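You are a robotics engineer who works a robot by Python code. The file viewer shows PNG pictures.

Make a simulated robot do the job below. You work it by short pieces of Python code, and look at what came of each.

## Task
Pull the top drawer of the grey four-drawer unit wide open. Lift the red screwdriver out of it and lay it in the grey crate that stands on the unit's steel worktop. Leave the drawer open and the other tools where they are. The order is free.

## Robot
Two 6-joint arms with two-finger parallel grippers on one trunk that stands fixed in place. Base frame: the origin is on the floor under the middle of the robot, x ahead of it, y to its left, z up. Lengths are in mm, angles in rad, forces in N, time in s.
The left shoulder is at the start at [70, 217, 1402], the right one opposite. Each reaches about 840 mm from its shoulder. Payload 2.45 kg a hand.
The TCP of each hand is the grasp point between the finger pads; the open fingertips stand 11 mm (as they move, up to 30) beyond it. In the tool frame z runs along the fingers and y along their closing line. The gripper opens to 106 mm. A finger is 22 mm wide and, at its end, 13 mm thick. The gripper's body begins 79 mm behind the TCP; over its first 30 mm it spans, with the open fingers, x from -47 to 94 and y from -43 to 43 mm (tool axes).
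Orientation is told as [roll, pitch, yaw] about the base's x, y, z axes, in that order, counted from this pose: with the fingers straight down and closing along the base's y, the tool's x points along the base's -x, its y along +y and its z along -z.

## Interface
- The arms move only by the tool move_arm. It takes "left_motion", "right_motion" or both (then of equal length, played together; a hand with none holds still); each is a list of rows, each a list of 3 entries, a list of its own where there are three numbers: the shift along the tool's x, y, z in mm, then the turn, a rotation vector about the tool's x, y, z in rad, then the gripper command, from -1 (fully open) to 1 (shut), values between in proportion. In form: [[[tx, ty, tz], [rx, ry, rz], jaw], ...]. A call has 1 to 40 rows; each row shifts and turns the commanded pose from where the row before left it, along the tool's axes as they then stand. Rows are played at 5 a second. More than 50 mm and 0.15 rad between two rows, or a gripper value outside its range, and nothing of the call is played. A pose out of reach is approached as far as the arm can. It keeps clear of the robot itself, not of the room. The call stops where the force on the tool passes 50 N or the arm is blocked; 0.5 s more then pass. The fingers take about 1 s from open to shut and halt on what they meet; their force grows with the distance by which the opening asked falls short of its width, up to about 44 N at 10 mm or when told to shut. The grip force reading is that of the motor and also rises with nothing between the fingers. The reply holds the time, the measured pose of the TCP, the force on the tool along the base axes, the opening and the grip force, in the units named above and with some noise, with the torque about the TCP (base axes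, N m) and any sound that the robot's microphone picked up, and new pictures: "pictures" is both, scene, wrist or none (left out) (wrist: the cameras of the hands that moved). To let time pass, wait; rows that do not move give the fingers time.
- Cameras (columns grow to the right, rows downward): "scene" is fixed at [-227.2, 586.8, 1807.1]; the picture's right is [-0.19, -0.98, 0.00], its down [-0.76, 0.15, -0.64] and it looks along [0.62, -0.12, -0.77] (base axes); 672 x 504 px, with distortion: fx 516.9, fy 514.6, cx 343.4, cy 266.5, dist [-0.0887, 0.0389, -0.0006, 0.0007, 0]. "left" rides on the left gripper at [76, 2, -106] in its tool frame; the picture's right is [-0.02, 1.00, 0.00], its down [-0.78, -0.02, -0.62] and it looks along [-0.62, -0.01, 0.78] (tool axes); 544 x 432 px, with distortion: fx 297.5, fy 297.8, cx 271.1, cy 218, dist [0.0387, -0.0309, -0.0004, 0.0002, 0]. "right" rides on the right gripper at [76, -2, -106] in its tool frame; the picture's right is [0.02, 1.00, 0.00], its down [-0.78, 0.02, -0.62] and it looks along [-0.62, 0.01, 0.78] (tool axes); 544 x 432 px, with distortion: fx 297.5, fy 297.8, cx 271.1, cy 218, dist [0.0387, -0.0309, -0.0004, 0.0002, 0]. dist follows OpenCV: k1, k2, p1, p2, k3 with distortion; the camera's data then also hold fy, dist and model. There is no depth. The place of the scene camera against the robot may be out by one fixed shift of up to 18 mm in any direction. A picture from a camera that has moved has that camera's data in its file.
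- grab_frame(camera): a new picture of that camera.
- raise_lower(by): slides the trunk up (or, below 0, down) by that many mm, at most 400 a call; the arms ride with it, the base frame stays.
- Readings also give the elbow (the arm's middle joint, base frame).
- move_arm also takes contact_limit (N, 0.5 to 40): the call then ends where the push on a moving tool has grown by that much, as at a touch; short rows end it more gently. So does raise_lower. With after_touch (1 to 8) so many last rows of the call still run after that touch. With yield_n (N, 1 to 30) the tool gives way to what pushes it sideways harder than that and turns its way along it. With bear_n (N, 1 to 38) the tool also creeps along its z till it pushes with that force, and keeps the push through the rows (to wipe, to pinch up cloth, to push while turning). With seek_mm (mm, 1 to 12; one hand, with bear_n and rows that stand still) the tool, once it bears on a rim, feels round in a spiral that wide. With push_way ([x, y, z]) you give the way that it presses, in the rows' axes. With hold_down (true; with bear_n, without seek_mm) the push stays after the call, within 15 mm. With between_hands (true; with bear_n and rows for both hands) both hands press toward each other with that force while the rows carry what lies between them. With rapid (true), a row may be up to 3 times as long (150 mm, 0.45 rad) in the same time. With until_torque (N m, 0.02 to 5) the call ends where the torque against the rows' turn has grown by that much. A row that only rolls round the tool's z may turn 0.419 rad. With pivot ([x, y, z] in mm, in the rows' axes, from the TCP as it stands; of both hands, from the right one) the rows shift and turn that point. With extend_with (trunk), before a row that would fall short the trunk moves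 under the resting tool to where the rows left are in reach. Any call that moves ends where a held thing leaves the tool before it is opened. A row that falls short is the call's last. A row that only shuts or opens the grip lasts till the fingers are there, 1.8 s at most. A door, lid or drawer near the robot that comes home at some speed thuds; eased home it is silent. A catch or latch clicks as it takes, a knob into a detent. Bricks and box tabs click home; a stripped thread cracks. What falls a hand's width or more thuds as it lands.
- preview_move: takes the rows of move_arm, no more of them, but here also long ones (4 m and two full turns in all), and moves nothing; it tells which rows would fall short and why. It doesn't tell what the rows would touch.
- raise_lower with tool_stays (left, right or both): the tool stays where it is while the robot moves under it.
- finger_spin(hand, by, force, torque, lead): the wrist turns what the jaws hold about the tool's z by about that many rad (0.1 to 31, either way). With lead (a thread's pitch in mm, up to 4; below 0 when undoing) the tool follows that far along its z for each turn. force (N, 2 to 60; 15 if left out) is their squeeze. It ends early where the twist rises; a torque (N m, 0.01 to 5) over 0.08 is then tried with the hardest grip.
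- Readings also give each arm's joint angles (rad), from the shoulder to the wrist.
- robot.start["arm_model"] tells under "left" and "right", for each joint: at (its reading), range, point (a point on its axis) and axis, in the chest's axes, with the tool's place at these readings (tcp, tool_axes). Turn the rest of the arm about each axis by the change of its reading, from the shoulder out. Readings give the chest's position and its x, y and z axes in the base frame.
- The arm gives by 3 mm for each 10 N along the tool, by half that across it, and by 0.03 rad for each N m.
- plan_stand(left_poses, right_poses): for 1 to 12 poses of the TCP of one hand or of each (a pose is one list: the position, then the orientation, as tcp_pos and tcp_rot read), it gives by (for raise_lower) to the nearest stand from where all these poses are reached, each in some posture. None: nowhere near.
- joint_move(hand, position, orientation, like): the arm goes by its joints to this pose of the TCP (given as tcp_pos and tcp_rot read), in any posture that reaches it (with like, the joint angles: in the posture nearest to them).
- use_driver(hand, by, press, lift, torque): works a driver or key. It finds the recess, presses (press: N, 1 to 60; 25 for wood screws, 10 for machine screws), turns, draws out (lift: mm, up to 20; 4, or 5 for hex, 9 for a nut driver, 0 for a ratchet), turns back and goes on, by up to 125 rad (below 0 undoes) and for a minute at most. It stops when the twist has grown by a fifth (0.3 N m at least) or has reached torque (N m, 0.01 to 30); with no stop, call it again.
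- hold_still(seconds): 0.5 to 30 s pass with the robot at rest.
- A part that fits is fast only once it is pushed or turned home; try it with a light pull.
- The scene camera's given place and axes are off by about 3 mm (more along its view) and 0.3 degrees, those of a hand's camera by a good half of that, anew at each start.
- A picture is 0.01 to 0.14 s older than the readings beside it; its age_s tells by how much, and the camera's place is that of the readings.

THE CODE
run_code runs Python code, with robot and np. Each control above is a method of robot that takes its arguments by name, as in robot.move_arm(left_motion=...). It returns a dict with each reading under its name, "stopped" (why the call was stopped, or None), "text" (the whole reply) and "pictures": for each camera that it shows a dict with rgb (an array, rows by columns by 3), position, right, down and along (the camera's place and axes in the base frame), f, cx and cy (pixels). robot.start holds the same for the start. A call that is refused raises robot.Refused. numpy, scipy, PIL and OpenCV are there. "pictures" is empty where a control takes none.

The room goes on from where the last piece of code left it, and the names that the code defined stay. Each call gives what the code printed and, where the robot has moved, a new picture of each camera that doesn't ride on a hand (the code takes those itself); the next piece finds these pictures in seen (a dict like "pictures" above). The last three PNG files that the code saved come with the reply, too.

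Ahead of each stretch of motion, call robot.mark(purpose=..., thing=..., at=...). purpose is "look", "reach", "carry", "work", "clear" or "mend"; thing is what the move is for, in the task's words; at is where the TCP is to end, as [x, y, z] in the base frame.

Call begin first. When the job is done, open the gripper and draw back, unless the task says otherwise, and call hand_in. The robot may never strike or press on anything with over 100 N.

Request:
begin()

```text
The code runs in /workdir/runs/start0.
clock: 0.0
left_tcp_pos: [640.1, 216.2, 1090.1]
left_tcp_rot: [0.0, 0.003, 0.001]
left_contact_force: [0.0, 0.0, -0.1]
left_torque: [0.0, 0.04, -0.01]
left_opening: 105.9
left_grip_force: 0.1
left_joint angles: [0.892, 0.0, 0.0, 0.995, 0.0, -1.883, 0.0]
left_elbow: [319.8, 219.4, 1236.7]
right_tcp_pos: [640.3, -216.2, 1025.3]
right_tcp_rot: [-0.001, 0.002, 0.0]
right_contact_force: [0.0, -0.3, -0.7]
right_torque: [-0.02, -0.01, -0.01]
right_opening: 106.1
right_grip_force: 0.1
right_joint angles: [0.85, 0.0, 0.0, 0.869, 0.0, -1.716, 0.0]
right_elbow: [311.7, -218.0, 1225.6]
trunk travel left (down, up): [-874.0, 66.0]
chest position: [4.7, -0.4, 1402.1]
chest axes: [[1.0, 0.0, -0.0042], [0.0, 1.0, 0.0], [0.0042, 0.0, 1.0]]
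at 0 s; pictures: scene
```

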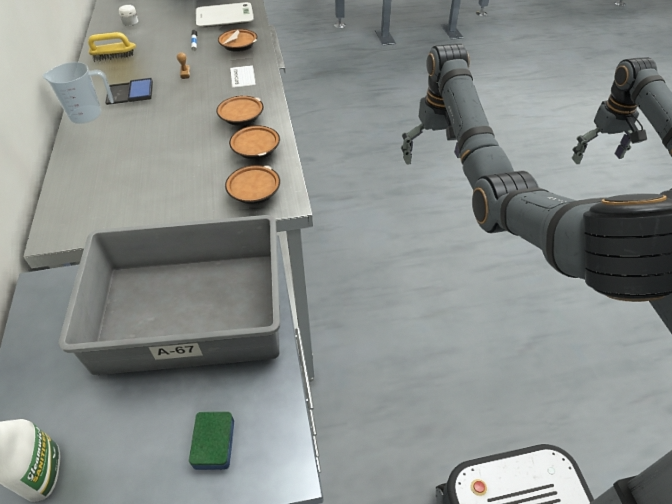

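```python
from PIL import Image
import json
s=robot.start
print({k:(v if k not in('pictures','text') else '') for k,v in s.items()})
for c in ['scene','left','right']:
    r=robot.grab_frame(camera=c)
    p=r['pictures'][c]
    print(c,{k:v for k,v in p.items() if k!='rgb'})
    im=Image.fromarray(p['rgb']); im=im.resize((im.width*2,im.height*2),Image.LANCZOS); im.save(c+'.png')
```

```text
{'stopped': None, 'text': '', 'clock': 0.0, 'left_tcp_pos': [640.1, 216.2, 1090.1], 'left_tcp_rot': [0.0, 0.003, 0.001], 'left_contact_force': [0.0, 0.0, -0.1], 'left_torque': [0.0, 0.04, -0.01], 'left_opening': 105.9, 'left_grip_force': 0.1, 'left_joint angles': [0.892, 0.0, 0.0, 0.995, 0.0, -1.883, 0.0], 'left_elbow': [319.8, 219.4, 1236.7], 'right_tcp_pos': [640.3, -216.2, 1025.3], 'right_tcp_rot': [-0.001, 0.002, 0.0], 'right_contact_force': [0.0, -0.3, -0.7], 'right_torque': [-0.02, -0.01, -0.01], 'right_opening': 106.1, 'right_grip_force': 0.1, 'right_joint angles': [0.85, 0.0, 0.0, 0.869, 0.0, -1.716, 0.0], 'right_elbow': [311.7, -218.0, 1225.6], 'trunk travel left (down, up)': [-874.0, 66.0], 'chest position': [4.7, -0.4, 1402.1], 'chest axes': [[1.0, 0.0, -0.0042], [0.0, 1.0, 0.0], [0.0042, 0.0, 1.0]], 'pictures': '', 'arm_model': {'left': {'at': [0.89239, -0.00035, 0.0, 0.99431, -0.00052, -1.88373, -0.00017], 'range': [[-1.15192, 2.96706], [-0.40143, 2.56563], [0.0, 0.0], [0.03491, 2.51327], [-2.86234, 2.86234], [-2.00713, 0.95993], [-3.00197, 3.00197]], 'point': [[64.2, 147.6, 0.7], [64.2, 216.6, 0.7], [133.9, 216.6, -55.0], [315.1, 216.5, -162.0], [422.4, 216.5, -157.6], [630.4, 216.5, -88.6], [630.8, 216.5, -143.6]], 'axis': [[0.0, -1.0, 0.0], [0.6243, 0.0, 0.7812], [0.0, 0.0, 0.0], [-0.0003, -1.0, 0.0002], [-0.9492, 0.0002, -0.3147], [-0.0001, -1.0, -0.0004], [-0.0072,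 -0.0004, 1.0]], 'slides': [False, False, False, False, False, False, False], 'tcp': [632.0, 216.6, -305.6], 'tool_axes': [[-1.0, 0.0003, -0.0072], [0.0003, 1.0, 0.0004], [0.0072, 0.0004, -1.0]]}, 'right': {'at': [0.84963, 0.0, 0.0, 0.86848, 0.0, -1.71496, 0.0], 'range': [[-1.15192, 2.96706], [-0.40143, 2.56563], [0.0, 0.0], [0.03491, 2.51327], [-2.86234, 2.86234], [-2.00713, 0.95993], [-3.00197, 3.00197]], 'point': [[64.2, -147.7, 0.7], [64.2, -216.7, 0.7], [131.5, -216.7, -58.0], [307.9, -216.7, -172.6], [414.4, -216.7, -186.2], [631.1, -216.7, -153.2], [631.5, -216.7, -208.2]], 'axis': [[0.0, -1.0, 0.0], [-0.6572, 0.0, -0.7537], [0.0, 0.0, 0.0], [0.0, -1.0, 0.0], [0.9886, 0.0, 0.1509], [0.0, -1.0, 0.0], [0.0073, 0.0, -1.0]], 'slides': [False, False, False, False, False, False, False], 'tcp': [632.7, -216.7, -370.2], 'tool_axes': [[-1.0, 0.0, -0.0073], [0.0, 1.0, 0.0], [0.0073, 0.0, -1.0]]}}}
scene {'position': array([-227.2,  586.8, 1807.1]), 'right': array([-0.1924, -0.9813,  0.    ]), 'down': array([-0.7574,  0.1485, -0.6359]), 'along': array([ 0.624 , -0.1224, -0.7718]), 'f': 516.9, 'cx': 343.4, 'cy': 266.5, 'fy': 514.6, 'dist': array([-0.0887,  0.0389, -0.0006,  0.0007,  0.    ]), 'model': 'radial', 'age_s': 0.102}
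left {'position': array([ 565.7,  218.8, 1195.1]), 'right': array([2.200e-02, 9.998e-01, 5.000e-04]), 'down': array([ 0.7834, -0.0175,  0.6213]), 'along': array([ 0.6211, -0.0132, -0.7836]), 'f': 297.5, 'cx': 271.1, 'cy': 218.0, 'fy': 297.8, 'dist': array([ 0.0387, -0.0309, -0.0004,  0.0002,  0.    ]), 'model': 'radial', 'age_s': 0.09}
right {'position': array([ 564.9, -217.5, 1132. ]), 'right': array([-2.240e-02,  9.998e-01,  1.000e-04]), 'down': array([0.7838, 0.0175, 0.6207]), 'along': array([ 0.6206,  0.014 , -0.784 ]), 'f': 297.5, 'cx': 271.1, 'cy': 218.0, 'fy': 297.8, 'dist': array([ 0.0387, -0.0309, -0.0004,  0.0002,  0.    ]), 'model': 'radial', 'age_s': 0.101}
at 0 s; pictures: scene.png, left.png, right.png
```

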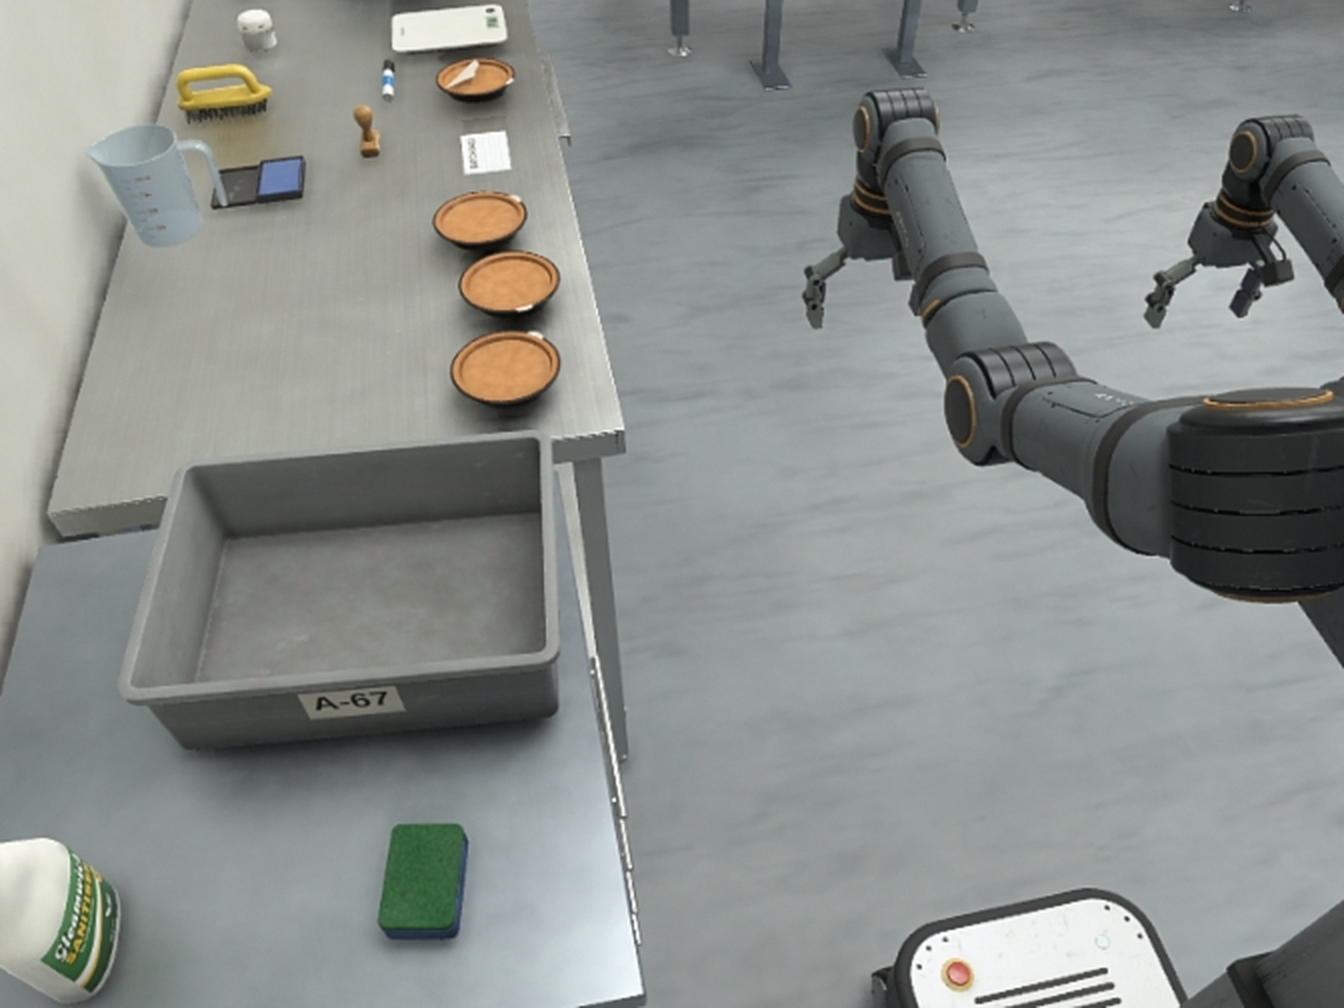

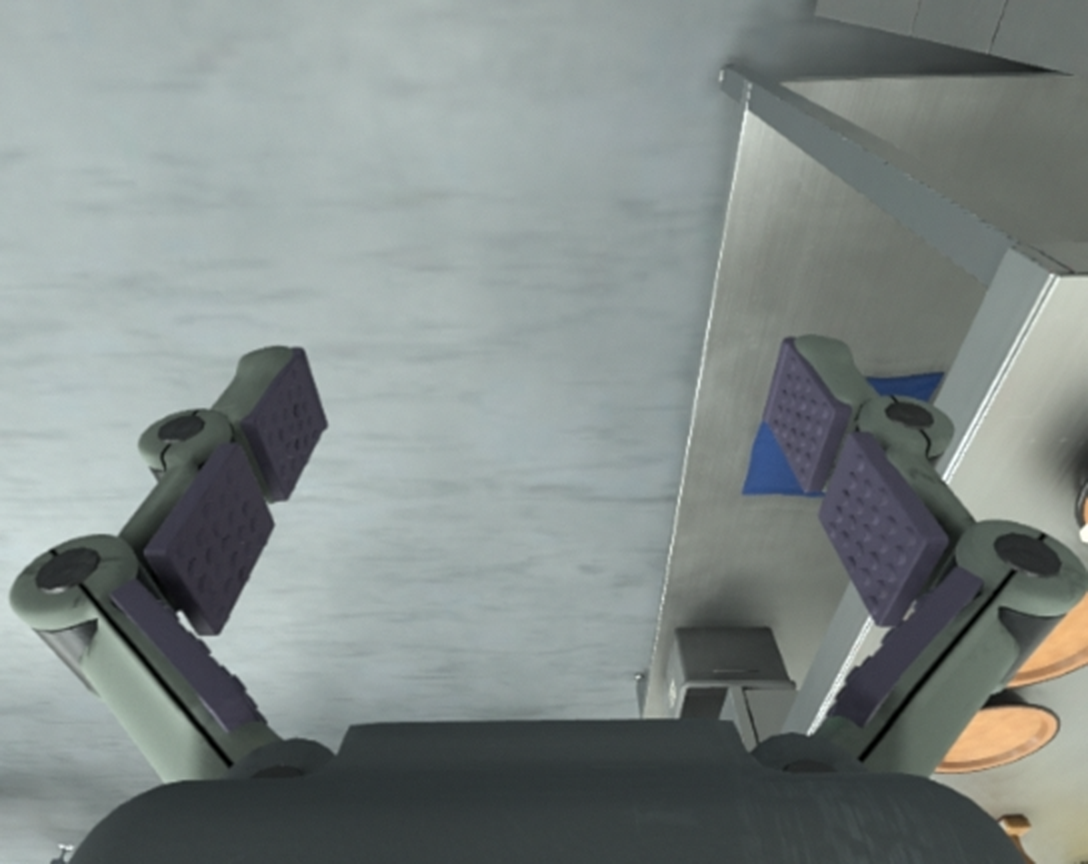

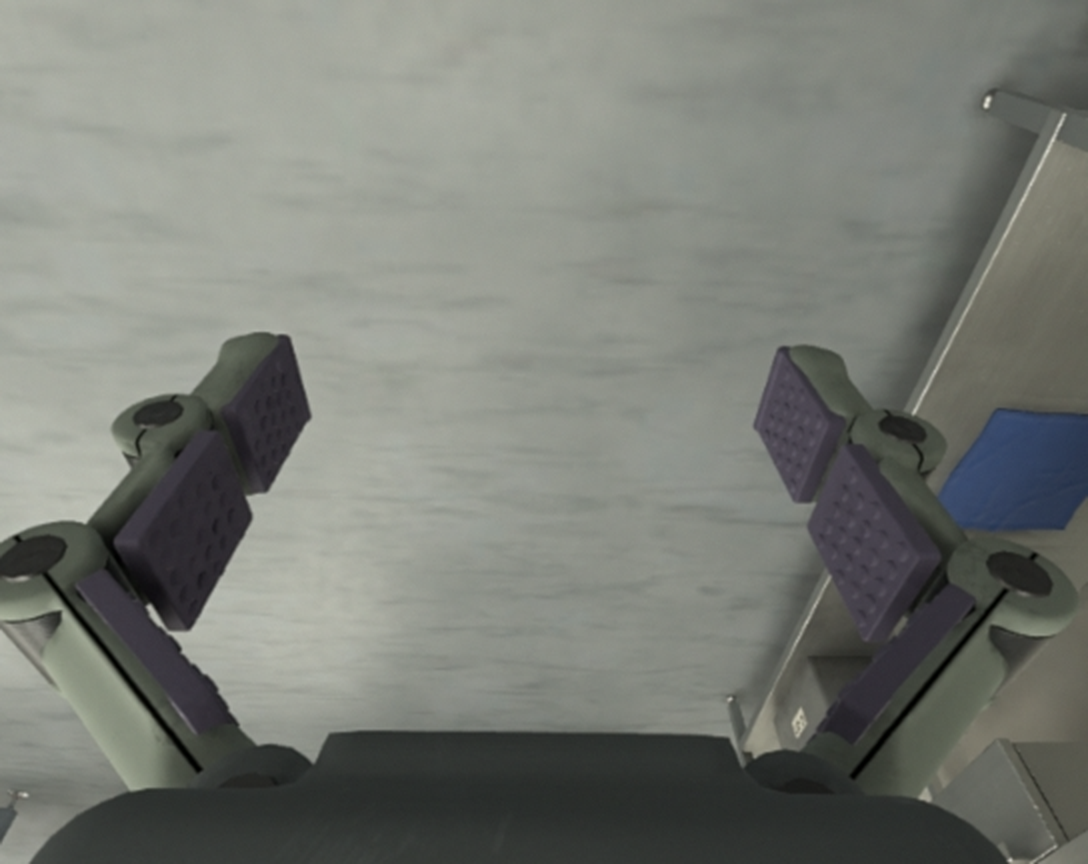

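```python
import cv2
from scipy.spatial.transform import Rotation as Rot
P0={c:robot.grab_frame(camera=c)['pictures'][c] for c in ['scene','left','right']}
def K(p): return np.array([[p['f'],0,p['cx']],[0,p.get('fy',p['f']),p['cy']],[0,0,1.]])
def Rc(p): return np.array([p['right'],p['down'],p['along']],float).T
def ray(p,u,v):
    n=cv2.undistortPoints(np.array([[[u,v]]],float),K(p),np.array(p['dist'],float))[0,0]
    d=Rc(p)@np.array([n[0],n[1],1.]); return np.array(p['position'],float),d/np.linalg.norm(d)
def hit(p,u,v,ax,val):
    o,d=ray(p,u,v); return o+d*(val-o[ax])/d[ax]
def proj(p,X):
    X=np.atleast_2d(np.array(X,float)); Xc=np.linalg.solve(Rc(p),(X-np.array(p['position'])).T).T
    return cv2.projectPoints(Xc,np.zeros(3),np.zeros(3),K(p),np.array(p['dist'],float))[0][:,0]
def tri(*obs):
    A=np.zeros((3,3));b=np.zeros(3);rs=[]
    for p,u,v in obs:
        o,d=ray(p,u,v);M=np.eye(3)-np.outer(d,d);A+=M;b+=M@o;rs.append((o,M))
    X=np.linalg.solve(A,b); return X.round(1),[round(float(np.linalg.norm(M@(X-o))),1) for o,M in rs]
def crop(p,box,s,name):
    im=Image.fromarray(p['rgb']).crop(box); im=im.resize((int(im.width*s),int(im.height*s)),Image.BICUBIC); im.save(name)
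S=P0['scene'];L=P0['left'];Rr=P0['right']
print('table corner top',tri((S,311.5,214.5),(L,527,137)))
print('table foot',tri((S,312,380),(L,361,37),(Rr,493,50)))
for z in [800,850,900]:
    print(z,[hit(S,u,v,2,z).round() for u,v in [(322,496),(279,238),(20,273),(296,329),(319,470)]])
crop(S,(250,200,370,504),4,'a.png')
crop(L,(380,0,544,150),6,'b.png')
```

```text
table corner top (array([701.8, 487.9, 888.3]), [2.7, 2.7])
table foot (array([727.8, 532.8, -27.4]), [14.2, 4.2, 11.7])
800 [array([ 47., 574., 800.]), array([716., 576., 800.]), array([ 726., 1250.,  800.]), array([424., 570., 800.]), array([ 96., 571., 800.])]
850 [array([ 33., 575., 850.]), array([669., 576., 850.]), array([ 678., 1217.,  850.]), array([392., 571., 850.]), array([ 80., 572., 850.])]
900 [array([ 19., 575., 900.]), array([623., 577., 900.]), array([ 631., 1184.,  900.]), array([360., 572., 900.]), array([ 64., 573., 900.])]
at 0 s; pictures: a.png, b.png
```

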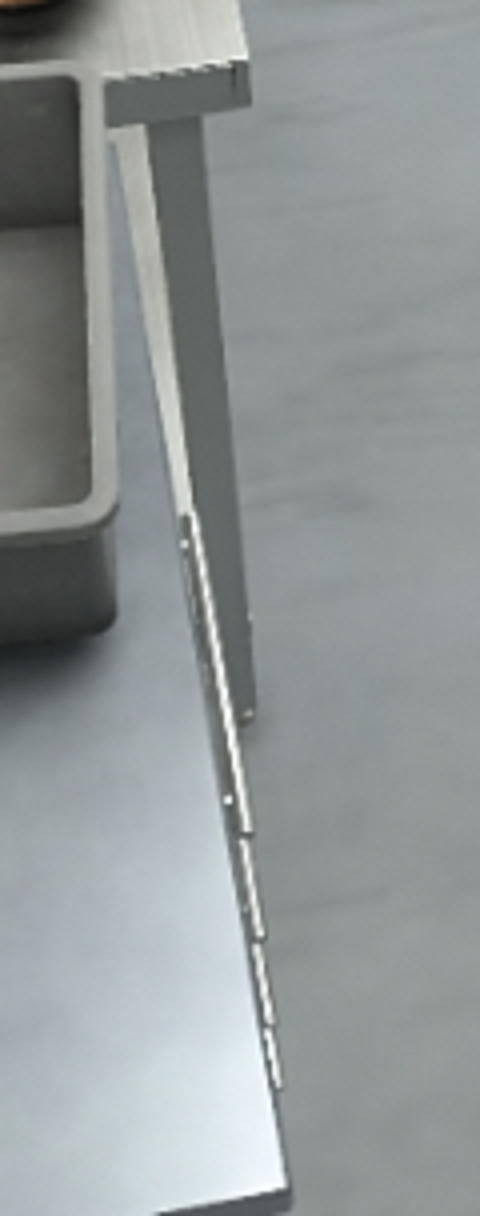

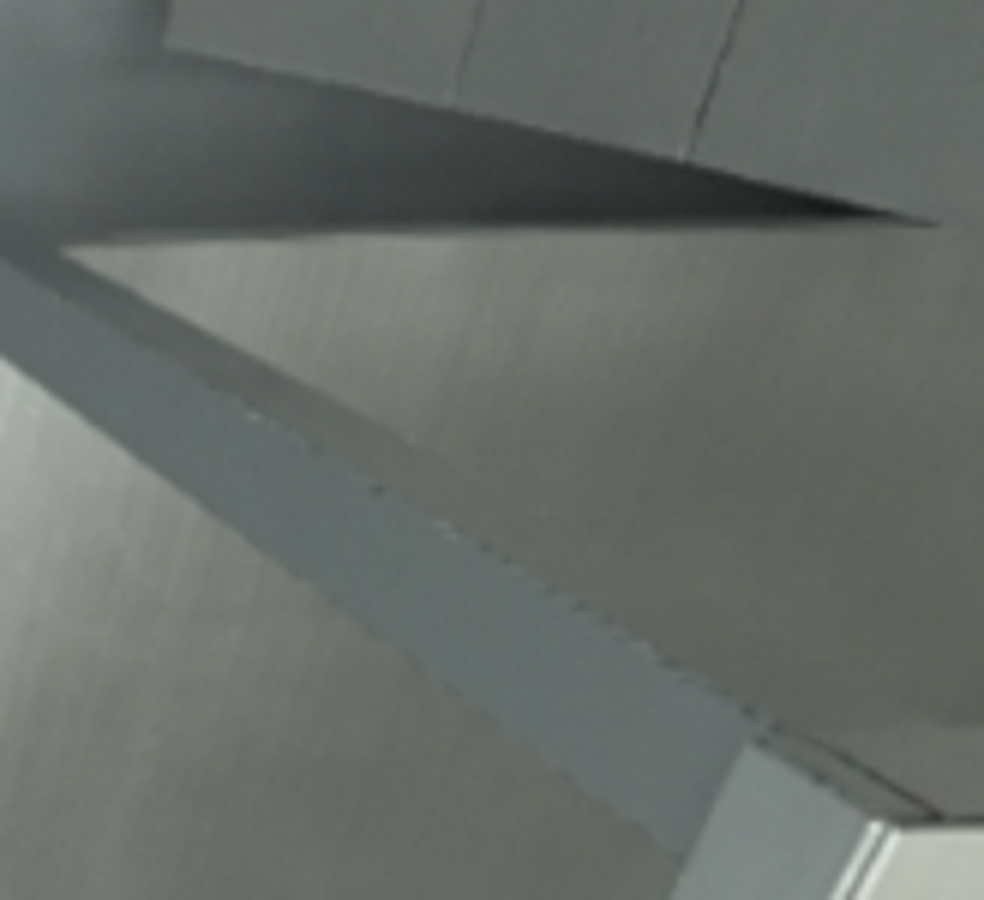

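```python
from scipy.optimize import least_squares
for y in [575,590,600]:
    print(y,[hit(L,u,v,1,y).round() for u,v in [(380+165/6,47/6),(380+455/6,105/6),(380+685/6,160/6)]])
for z in [740,770,800]:
    print(z,[hit(S,u,v,2,z).round() for u,v in [(297.5,329),(312,408)]])
AM=robot.start['arm_model']['left']
at=np.array(AM['at']);rng=np.array(AM['range']);pts=np.array(AM['point']);axs=np.array(AM['axis'])
idx=[0,1,3,4,5,6]
R0=np.diag([-1.,1,-1])
def rpy2R(r): return Rot.from_euler('xyz',r).as_matrix()@R0
def R2rpy(R): return Rot.from_matrix(R@R0).as_euler('xyz')
def fk(q,cz=1402.1):
    R=np.eye(3);t=np.zeros(3);J=[]
    for i in range(7):
        J.append(R@pts[i]+t)
        if i==2: continue
        a=axs[i]/np.linalg.norm(axs[i]);Ri=Rot.from_rotvec(a*(q[i]-at[i])).as_matrix()
        t=t+R@(pts[i]-Ri@pts[i]);R=R@Ri
    C=np.array(robot.start['chest axes']).T;c=np.array([4.7,-0.4,cz])
    return C@(R@np.array(AM['tcp'])+t)+c, C@R@np.array(AM['tool_axes']).T, (C@np.array(J).T).T+c
def ik(p,R,q0,cz):
    def f(x):
        q=np.zeros(7);q[idx]=x;pp,RR,_=fk(q,cz)
        return np.r_[pp-p,300*Rot.from_matrix(RR@R.T).as_rotvec()]
    x0=np.clip(np.array(q0)[idx],rng[idx,0]+1e-3,rng[idx,1]-1e-3)
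    r=least_squares(f,x0,bounds=(rng[idx,0],rng[idx,1]),max_nfev=60)
    q=np.zeros(7);q[idx]=r.x;return q,np.linalg.norm(r.fun)
q0=np.array(robot.start['left_joint angles'])
print(fk(q0))
def Rh(pitch,sx,yaw=0):
    z=np.array([0,np.cos(pitch),-np.sin(pitch)]);x=np.array([sx,0,0.]);y=np.cross(z,x)
    R=np.array([x,y,z]).T
    return R@Rot.from_rotvec([0,yaw,0]).as_matrix()
np.set_printoptions(suppress=True,precision=2,linewidth=160)
for cz in [1400,1300,1200]:
  for pit in [0,20,35,50]:
    for sx in [-1,1]:
      q=q0.copy();out=[]
      for y in [400,555,350,100]:
        q,e=ik(np.array([345,y,775.]),Rh(np.radians(pit),sx),q,cz);out.append((q[idx].round(2).tolist(),round(e)))
      print(cz,pit,sx,out[1],out[3])
```

```text
575 [array([633., 575., 236.]), array([632., 575., 499.]), array([633., 575., 628.])]
590 [array([636., 590., 195.]), array([635., 590., 469.]), array([635., 590., 604.])]
600 [array([638., 600., 168.]), array([636., 600., 450.]), array([637., 600., 588.])]
740 [array([463., 565., 740.]), array([252., 563., 740.])]
770 [array([443., 566., 770.]), array([239., 564., 770.])]
800 [array([424., 567., 800.]), array([225., 564., 800.])]
(array([ 635.55446161,  216.31482441, 1093.84348771]), array([[-1.00002666e+00,  2.07263964e-05,  4.02994589e-03],
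       [ 1.83447822e-05,  1.00000012e+00,  1.25700868e-04],
       [-4.03006348e-03,  1.23623288e-04, -1.00002669e+00]]), array([[  68.90294   ,  147.2       , 1402.53036   ],
       [  68.90294   ,  216.2       , 1402.53036   ],
       [ 138.3471533 ,  216.23122773, 1346.51053593],
       [ 319.05573005,  216.2041506 , 1238.67899743],
       [ 426.37301656,  216.23252551, 1242.66053591],
       [ 634.64237066,  216.27433749, 1310.84940271],
       [ 634.86802013,  216.25925147, 1255.84792801]]))
1400 0 -1 ([0.32, 0.19, 0.19, -1.52, -1.28, 1.06], 59) ([0.33, -0.4, 0.15, -1.62, -1.77, 1.08], 125)
1400 0 1 ([-0.09, 0.29, 1.26, -0.97, -1.35, 3.0], 213) ([-0.05, -0.4, 1.19, -1.58, -1.51, 3.0], 277)
1400 20 -1 ([0.36, 0.22, 0.19, -1.32, -1.05, 0.94], 7) ([0.4, -0.4, 0.12, -1.42, -1.55, 1.08], 79)
1400 20 1 ([-0.03, 0.37, 1.16, -0.61, -1.24, 3.0], 161) ([-0.12, -0.4, 1.35, -1.26, -1.4, 3.0], 227)
1400 35 -1 ([0.07, 0.3, 0.8, -0.8, -1.02, 0.47], 0) ([0.48, -0.4, 0.07, -1.26, -1.4, 1.06], 48)
1400 35 1 ([0.04, 0.45, 1.01, -0.32, -1.1, 3.0], 118) ([-0.17, -0.4, 1.43, -1.05, -1.35, 3.0], 185)
1400 50 -1 ([-0.02, 0.41, 1.01, -0.34, -1.02, 0.19], 0) ([0.53, -0.4, 0.03, -1.1, -1.25, 1.0], 36)
1400 50 1 ([0.07, 0.49, 0.91, -0.07, -0.99, 3.0], 68) ([-0.21, -0.4, 1.5, -0.86, -1.31, 3.0], 142)
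1300 0 -1 ([0.13, 0.21, 0.66, -1.44, -1.4, 0.77], 0) ([0.42, -0.4, 0.11, -1.61, -1.93, 1.03], 92)
1300 0 1 ([-0.14, 0.3, 1.46, -1.06, -1.49, 3.0], 158) ([0.03, -0.4, 1.19, -1.72, -1.69, 3.0], 241)
1300 20 -1 ([-0.1, 0.31, 1.2, -0.96, -1.31, 0.4], 0) ([0.55, -0.4, 0.03, -1.35, -1.71, 1.04], 87)
1300 20 1 ([-0.1, 0.37, 1.45, -0.72, -1.47, 3.0], 118) ([-0.03, -0.4, 1.39, -1.34, -1.57, 3.0], 202)
1300 35 -1 ([-0.18, 0.44, 1.4, -0.55, -1.32, 0.23], 0) ([0.62, -0.4, 0.03, -1.15, -1.56, 0.97], 92)
1300 35 1 ([-0.06, 0.46, 1.4, -0.41, -1.43, 3.0], 92) ([-0.08, -0.4, 1.51, -1.1, -1.53, 3.0], 167)
1300 50 -1 ([-0.22, 0.6, 1.5, -0.11, -1.33, 0.15], 0) ([0.09, -0.4, 1.11, -1.03, -1.53, 0.35], 97)
1300 50 1 ([-0.04, 0.58, 1.32, -0.05, -1.35, 3.0], 69) ([-0.13, -0.4, 1.6, -0.89, -1.52, 3.0], 129)
1200 0 -1 ([-0.15, 0.31, 1.35, -1.27, -1.5, 0.37], 0) ([0.55, -0.4, 0.03, -1.59, -2.01, 0.98], 107)
1200 0 1 ([-0.18, 0.34, 1.64, -1.11, -1.6, 3.0], 104) ([0.13, -0.4, 1.16, -1.87, -1.87, 3.0], 214)
1200 20 -1 ([-0.25, 0.46, 1.64, -0.77, -1.54, 0.18], 0) ([0.68, -0.4, 0.03, -1.28, -1.88, 0.93], 131)
1200 20 1 ([-0.15, 0.42, 1.69, -0.76, -1.65, 3.0], 76) ([0.1, -0.4, 1.39, -1.45, -1.77, 3.0], 194)
1200 35 -1 ([-0.29, 0.66, 1.77, -0.32, -1.59, 0.18], 0) ([0.31, -0.4, 0.91, -1.24, -1.81, 0.4], 150)
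1200 35 1 ([-0.11, 0.52, 1.68, -0.45, -1.68, 3.0], 70) ([0.06, -0.4, 1.53, -1.18, -1.76, 3.0], 170)
1200 50 -1 ([-0.36, 0.94, 1.82, 0.2, -1.54, 0.29], 0) ([0.07, -0.4, 1.52, -0.96, -1.78, 0.01], 138)
1200 50 1 ([-0.05, 0.67, 1.6, -0.04, -1.67, 3.0], 73) ([0.01, -0.4, 1.67, -0.93, -1.78, 3.0], 141)
at 0 s; pictures: none, as the robot has not moved
```

```python
from PIL import ImageDraw
from scipy.spatial.transform import Slerp
st=dict(robot.start)
def cur(h='left'): return np.array(st[h+'_tcp_pos'],float),rpy2R(st[h+'_tcp_rot'])
def jaw(mm): return float(np.clip(1-2*mm/106.,-1,1))
def rows_from(poses,start=None):
    p,R=start if start is not None else cur();rows=[]
    for p2,R2,j in poses:
        rows.append([(R.T@(np.array(p2)-p)).tolist(),Rot.from_matrix(R.T@R2).as_rotvec().tolist(),float(j)]);p,R=np.array(p2,float),R2
    return rows
def overlay(p,X,box,s,name):
    im=Image.fromarray(p['rgb']).crop(box); im=im.resize((int(im.width*s),int(im.height*s)),Image.BICUBIC)
    d=ImageDraw.Draw(im)
    for u,v in proj(p,X):
        a,b=(u+.5-box[0])*s,(v+.5-box[1])*s; d.ellipse([a-3,b-3,a+3,b+3],outline='red')
    im.save(name)
X=[]
for h in['left','right']:
    p,R=cur(h)
    for sy in[-1,1]:
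        for sx in[-1,1]: X.append(p+R@np.array([sx*11,sy*53,11]))
overlay(S,X,(390,110,650,180),5,'a.png')
for pit,yaw in [(35,0),(40,0),(40,15),(40,-15),(45,0),(40,-25)]:
    R=Rh(np.radians(pit),-1,np.radians(yaw));g=np.array([340,565,780.])
    poses=[(g-150*R[:,2],R,0),(g,R,0)]+[(g-[0,d,0],R,0) for d in [100,200,300,350,375,400,425,450]]
    r=robot.preview_move(left_motion=rows_from(poses));print(pit,yaw,R[:,2],r['text'])
```

```text
35 0 [ 0.    0.82 -0.57] left hand would fall short: row 5, 6, 7, 8, 9, 10 (row 5: the arm would meet the robot's body; short by 42.0 mm and 0.0 rad; no clear posture reaches the last pose from here; with extend_with the robot looks for a place from which the rows are in reach)
40 0 [ 0.    0.77 -0.64] left hand would fall short: row 5, 6, 7, 8, 9, 10 (row 5: the arm would meet the robot's body; short by 36.0 mm and 0.0 rad; no clear posture reaches the last pose from here; with extend_with the robot looks for a place from which the rows are in reach)
40 15 [-0.26  0.74 -0.62] left hand would fall short: row 5, 6, 7, 8, 9, 10 (row 5: the arm would meet the robot's body; short by 19.0 mm and 0.0 rad; no clear posture reaches the last pose from here; with extend_with the robot looks for a place from which the rows are in reach)
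40 -15 [ 0.26  0.74 -0.62] left hand would fall short: row 5, 6, 7, 8, 9, 10 (row 5: the arm would meet the robot's body; short by 39.0 mm and 0.0 rad; no clear posture reaches the last pose from here; with extend_with the robot looks for a place from which the rows are in reach)
45 0 [ 0.    0.71 -0.71] left hand would fall short: row 5, 6, 7, 8, 9, 10 (row 5: the arm would meet the robot's body; short by 28.0 mm and 0.0 rad; no clear posture reaches the last pose from here; with extend_with the robot looks for a place from which the rows are in reach)
40 -25 [ 0.42  0.69 -0.58] left hand would fall short: row 5, 6, 7, 8, 9, 10 (row 5: the arm would meet the robot's body; short by 32.0 mm and 0.0 rad; no clear posture reaches the last pose from here; with extend_with the robot looks for a place from which the rows are in reach)
at 0 s; pictures: scene, a.png
```

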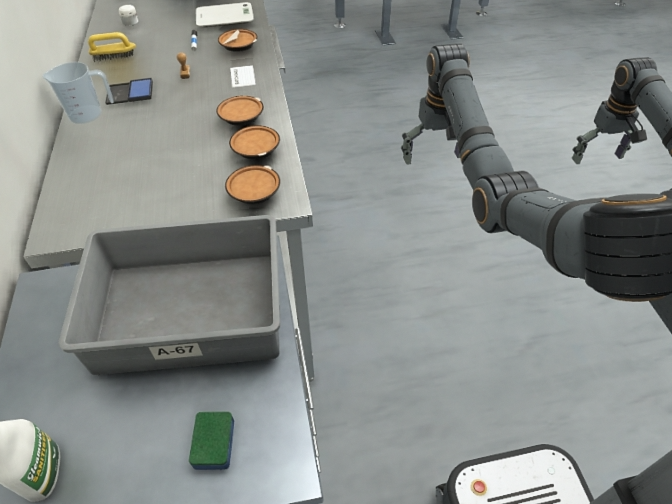

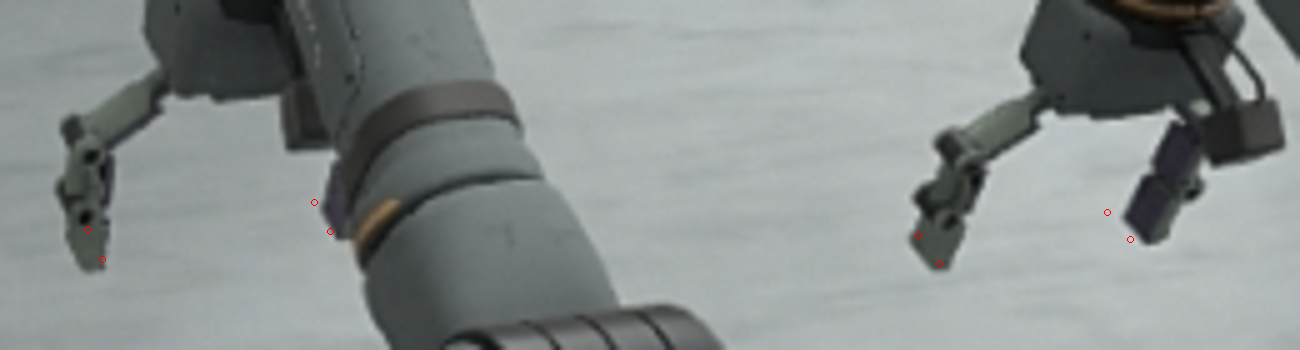

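```python
import re,time
def maxpull(x,dz,pit,yaw):
    R=Rh(np.radians(pit),-1,np.radians(yaw));g=np.array([x,565,780.+dz])
    ds=list(range(0,521,20))
    poses=[(g-150*R[:,2],R,0)]+[(g-[0,d,0],R,0) for d in ds]
    r=robot.preview_move(left_motion=rows_from(poses))
    m=re.search(r'row ([\d, ]+) \(row \d+: ([^;]*);',r['text'])
    if not m: return r['text']
    bad=[int(a)-2 for a in m.group(1).split(',')]
    ok=[d for i,d in enumerate(ds) if i not in bad]
    if not ok: return None,m.group(2)
    q,e=ik(g-[0,max(ok),0],R,[0.3,0,0,1,-1,-1.3,0.5],1402)
    return min(ok),max(ok),m.group(2),q[idx].round(2)
t=time.time()
for x in [340,410]:
  for dz in [0,100,250,400]:
    for pit,yaw in [(35,0),(35,25),(35,-25),(35,-45),(55,0)]:
        print(x,dz,pit,yaw,maxpull(x,dz,pit,yaw))
print(time.time()-t, r.keys())
```

```text
340 0 35 0 (0, 260, "the arm would meet the robot's body", array([-0.02, -0.18,  0.99, -1.21, -1.33,  0.56]))
340 0 35 25 (140, 220, 'the arm is stretched', array([ 0.52, -0.05,  0.19, -0.86, -1.48,  0.71]))
340 0 35 -25 (0, 260, "the arm would meet the robot's body", array([-0.29, -0.16,  1.2 , -1.53, -0.92,  0.74]))
340 0 35 -45 (0, 300, "the arm would meet the robot's body", array([-0.39, -0.17,  1.15, -2.07, -0.74,  1.21]))
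340 0 55 0 (0, 280, "the arm would meet the robot's body", array([-0.15, -0.14,  1.33, -0.79, -1.28,  0.26]))
340 100 35 0 (0, 220, "the arm would meet the robot's body", array([-0.22, -0.15,  1.55, -1.12, -1.44,  0.2 ]))
340 100 35 25 (0, 260, "the arm would meet the robot's body", array([ 0.12, -0.16,  1.15, -1.01, -1.88,  0.29]))
340 100 35 -25 (0, 220, "the arm would meet the robot's body", array([-0.5 , -0.12,  1.73, -1.24, -0.95,  0.33]))
340 100 35 -45 (0, 260, "the arm would meet the robot's body", array([-0.64, -0.13,  1.71, -1.67, -0.6 ,  0.74]))
340 100 55 0 (0, 260, 'joint 5 at its end (1 is at the shoulder)', array([-0.26, -0.14,  1.76, -0.74, -1.5 ,  0.02]))
340 250 35 0 (20, 200, 'joint 5 at its end (1 is at the shoulder)', array([-0.27, -0.17,  2.07, -1.13, -1.63, -0.23]))
340 250 35 25 (None, 'joint 5 at its end (1 is at the shoulder)')
340 250 35 -25 (60, 200, 'joint 5 at its end (1 is at the shoulder)', array([-0.6 , -0.11,  2.27, -0.99, -1.13, -0.13]))
340 250 35 -45 (120, 240, "the arm can't take that pose from this posture", array([-0.84, -0.16,  2.3 , -1.11, -0.63,  0.05]))
340 250 55 0 (220, 240, 'joint 5 at its end (1 is at the shoulder)', array([-0.22, -0.12,  2.2 , -0.77, -1.86, -0.3 ]))
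340 400 35 0 (None, 'joint 5 at its end (1 is at the shoulder)')
340 400 35 25 (None, 'joint 5 at its end (1 is at the shoulder)')
340 400 35 -25 (None, 'joint 5 at its end (1 is at the shoulder)')
340 400 35 -45 (None, 'joint 5 at its end (1 is at the shoulder)')
340 400 55 0 (None, 'joint 5 at its end (1 is at the shoulder)')
410 0 35 0 (20, 260, 'the arm is stretched', array([ 0.29, -0.15,  0.59, -1.18, -1.31,  0.65]))
410 0 35 25 (None, 'the arm is stretched')
410 0 35 -25 (0, 260, "the arm would meet the robot's body", array([-0.07, -0.15,  1.  , -1.48, -0.94,  0.71]))
410 0 35 -45 (0, 300, "the arm would meet the robot's body", array([-0.19, -0.16,  1.01, -1.98, -0.73,  1.13]))
410 0 55 0 (0, 300, "the arm would meet the robot's body", array([ 0.1 , -0.16,  1.06, -0.81, -1.28,  0.31]))
410 100 35 0 (0, 240, "the arm would meet the robot's body", array([ 0.02, -0.17,  1.31, -1.14, -1.47,  0.22]))
410 100 35 25 (0, 300, "the arm would meet the robot's body", array([ 0.47, -0.2 ,  0.65, -0.95, -1.85,  0.47]))
410 100 35 -25 (0, 240, "the arm would meet the robot's body", array([-0.28, -0.16,  1.56, -1.26, -0.99,  0.28]))
410 100 35 -45 (0, 260, "the arm would meet the robot's body", array([-0.43, -0.12,  1.6 , -1.52, -0.62,  0.58]))
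410 100 55 0 (0, 280, "the arm would meet the robot's body", array([-0.03, -0.16,  1.53, -0.78, -1.52,  0.04]))
410 250 35 0 (0, 200, 'joint 5 at its end (1 is at the shoulder)', array([-0.03, -0.12,  1.84, -1.09, -1.68, -0.22]))
410 250 35 25 (None, 'joint 5 at its end (1 is at the shoulder)')
410 250 35 -25 (0, 200, "the arm can't take that pose from this posture", array([-0.35, -0.08,  2.1 , -0.96, -1.21, -0.18]))
410 250 35 -45 (60, 240, "the arm can't take that pose from this posture", array([-0.57, -0.12,  2.17, -0.99, -0.75, -0.09]))
410 250 55 0 (20, 260, 'joint 5 at its end (1 is at the shoulder)', array([ 0.01, -0.18,  1.96, -0.83, -1.85, -0.29]))
410 400 35 0 (None, 'joint 5 at its end (1 is at the shoulder)')
410 400 35 25 (None, 'joint 5 at its end (1 is at the shoulder)')
410 400 35 -25 (120, 200, 'joint 5 at its end (1 is at the shoulder)', array([-0.15, -0.17,  2.43, -0.95, -1.49, -0.64]))
410 400 35 -45 (None, 'joint 5 at its end (1 is at the shoulder)')
410 400 55 0 (None, 'joint 5 at its end (1 is at the shoulder)')
31.68926429748535 dict_keys(['stopped', 'text', 'left hand would fall short', 'pictures'])
at 0 s; pictures: scene
```

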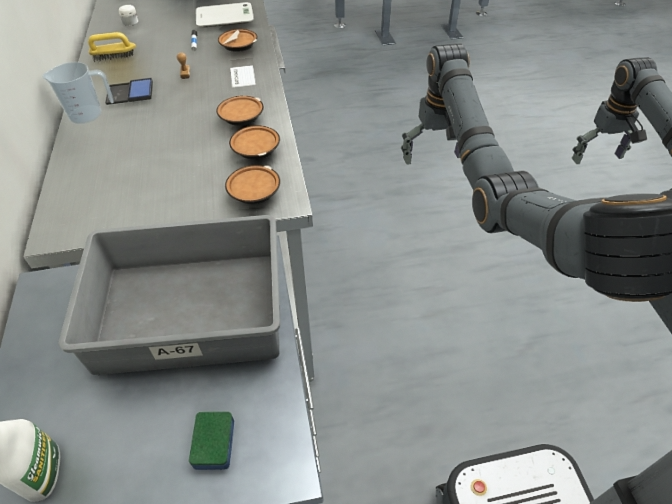

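```python
from scipy.interpolate import CubicSpline, PchipInterpolator
cj=-1.0
def ease(t): return t*t*(3-2*t)
def path(wps,step=38,astep=0.11,nmin=3,start=None,j0=None):
    # wps: list of (pos,R,jaw); smooth path through them
    p,R=start if start is not None else cur()
    ps=[p]+[np.array(w[0],float) for w in wps];Rs=[R]+[w[1] for w in wps];js=[cj if j0 is None else j0]+[w[2] for w in wps]
    d=[max(np.linalg.norm(ps[i+1]-ps[i])/step,Rot.from_matrix(Rs[i].T@Rs[i+1]).magnitude()/astep,1e-3) for i in range(len(wps))]
    s=np.r_[0,np.cumsum(d)];f=PchipInterpolator(s,np.array(ps));sl=Slerp(s,Rot.from_matrix(np.array(Rs)))
    n=max(nmin,int(np.ceil(s[-1]))+2)
    while True:
        v=np.minimum(1,np.minimum(np.arange(n)+.7,np.arange(n)[::-1]+.7)/2.5);u=np.clip(np.cumsum(v)/v.sum()*s[-1],0,s[-1])
        poses=[(f(a),sl(a).as_matrix(),np.interp(a,s,js)) for a in u]
        rows=rows_from(poses,(p,R))
        if max(np.linalg.norm(r[0]) for r in rows)<min(49,step*1.25) and max(np.linalg.norm(r[1]) for r in rows)<0.148: return poses
        n+=1
def show(r):
    print({k:r[k] for k in r if k.startswith('left') or k in('stopped','clock','chest position') or 'sound' in k})
def go(poses,**kw):
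    global cj
    r=robot.move_arm(left_motion=rows_from(poses),**kw);st.update(r);cj=poses[-1][2];show(r);return r
def save(p,name,s=2):
    crop(p,(0,0,p['rgb'].shape[1],p['rgb'].shape[0]),s,name)
R1=Rh(np.radians(42),-1);g=np.array([340,565,780.])
ps=path([(g-170*R1[:,2],R1,jaw(60))])
print(len(ps),robot.preview_move(left_motion=rows_from(ps))['text'])
robot.mark(purpose='reach',thing='top drawer handle',at=ps[-1][0].tolist())
r=go(ps,pictures='wrist');A=r['pictures']['left'];save(A,'a.png')
```

```text
14 every row is in reach
{'stopped': None, 'clock': 4.1, 'left_tcp_pos': [341.4, 439.7, 894.4], 'left_tcp_rot': [0.838, -0.002, -0.001], 'left_contact_force': [-0.3, -0.6, 0.3], 'left_torque': [0.0, -0.02, -0.01], 'left_opening': 60.5, 'left_grip_force': 0.1, 'left_joint angles': [-0.265, 0.218, 0.0, 1.703, -0.628, -1.497, 0.122], 'left_elbow': [20.5, 279.9, 1115.7], "left joints allow a turn about the tool's z of": [3.142, -2.793], 'chest position': [3.9, 0.8, 1402.0]}
at 4 s; pictures: scene, a.png
```

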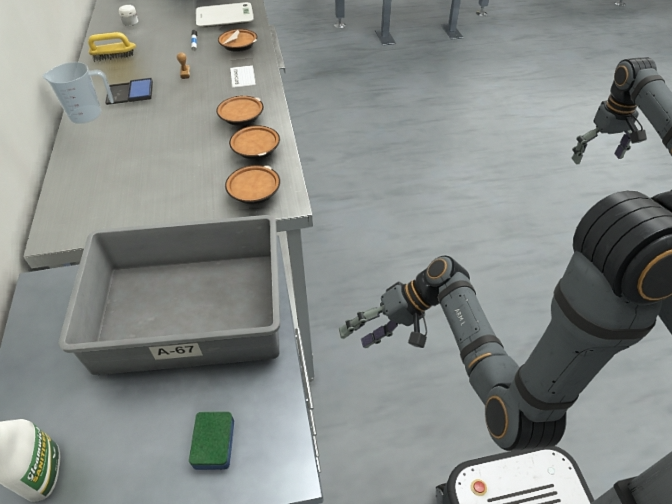

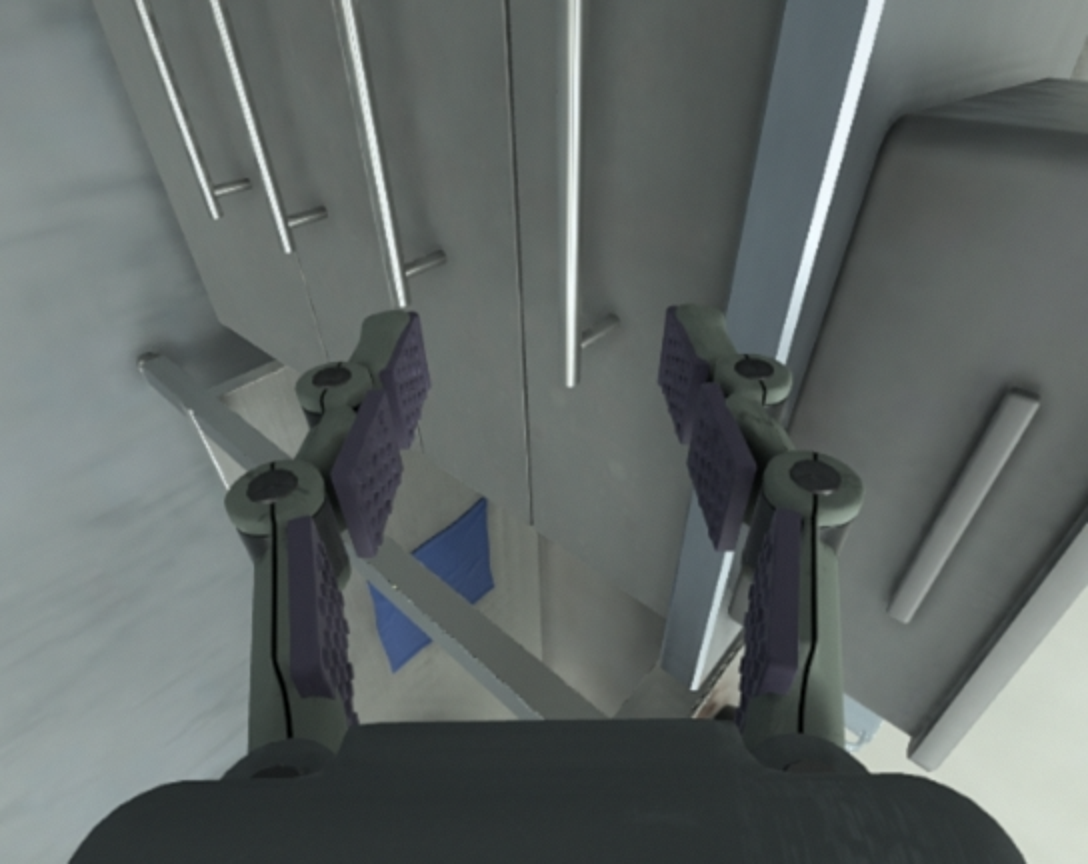

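```python
S1=seen['scene']
print('bar end',tri((A,285.5,192),(S1,297,329)))
print('gap 2/3 far', tri((A,210,225),(L,380+685/6,160/6)))
print('table foot', tri((A,72,181),(L,361,37)))
for y in [560,566,572]:
    print(y,'bar',hit(A,285.5,192,1,y),hit(A,286.5,2,1,y),hit(A,286,174,1,y),'| bar2',hit(A,201,153,1,y),'bar3',hit(A,144,126,1,y))
b=hit(A,286,174,1,566)
print('post base',hit(A,307,160.5,2,b[2]),hit(A,307,160.5,0,b[0]))
for y in [595,600,605]:
    print(y,'gap1',hit(A,265.5,262,1,y),hit(A,252.5,2,1,y),'edge top',hit(A,333,309,1,y))
for y in [575,580]:
    print(y,'worktop top',hit(A,347,344,1,y),hit(A,437,2,1,y),'bottom',hit(A,331,333,1,y),hit(A,393,2,1,y))
p,R=cur()
X=[p+R@np.array([sx*11,sy*30,25]) for sx in(-1,1) for sy in(-1,1)]
overlay(S1,X,(280,250,470,400),6,'a.png')
crop(A,(240,120,400,280),6,'b.png')
```

```text
bar end (array([433.4, 566.2, 795.8]), [5.8, 5.8])
gap 2/3 far (array([640. , 613.4, 566. ]), [0.5, 0.5])
table foot (array([731.2, 531.4, -18.1]), [2.2, 2.2])
560 bar [434.06 560.   802.75] [277.82 560.   801.9 ] [412.86 560.   803.17] | bar2 [434.73 560.   662.42] bar3 [434.31 560.   523.08]
566 bar [439.21 566.   797.79] [278.21 566.   796.91] [417.37 566.   798.21] | bar2 [439.9  566.   653.18] bar3 [439.47 566.   509.59]
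572 bar [444.36 572.   792.82] [278.61 572.   791.92] [421.88 572.   793.26] | bar2 [445.07 572.   643.94] bar3 [444.63 572.   496.11]
post base [416.49 601.12 798.21] [417.37 602.5  797.24]
595 gap1 [614.14 595.   733.83] [280.76 595.   733.64] edge top [618.81 595.   859.95]
600 gap1 [621.67 600.   728.83] [281.1  600.   728.64] edge top [626.44 600.   857.67]
605 gap1 [629.2  605.   723.83] [281.44 605.   723.63] edge top [634.06 605.   855.39]
575 worktop top [638.4  575.   896.45] [276.99 575.   897.  ] bottom [639.62 575.   872.17] [277.49 575.   871.81]
580 worktop top [647.21 580.   894.81] [277.27 580.   895.38] bottom [648.46 580.   869.96] [277.79 580.   869.59]
at 4 s; pictures: a.png, b.png
```

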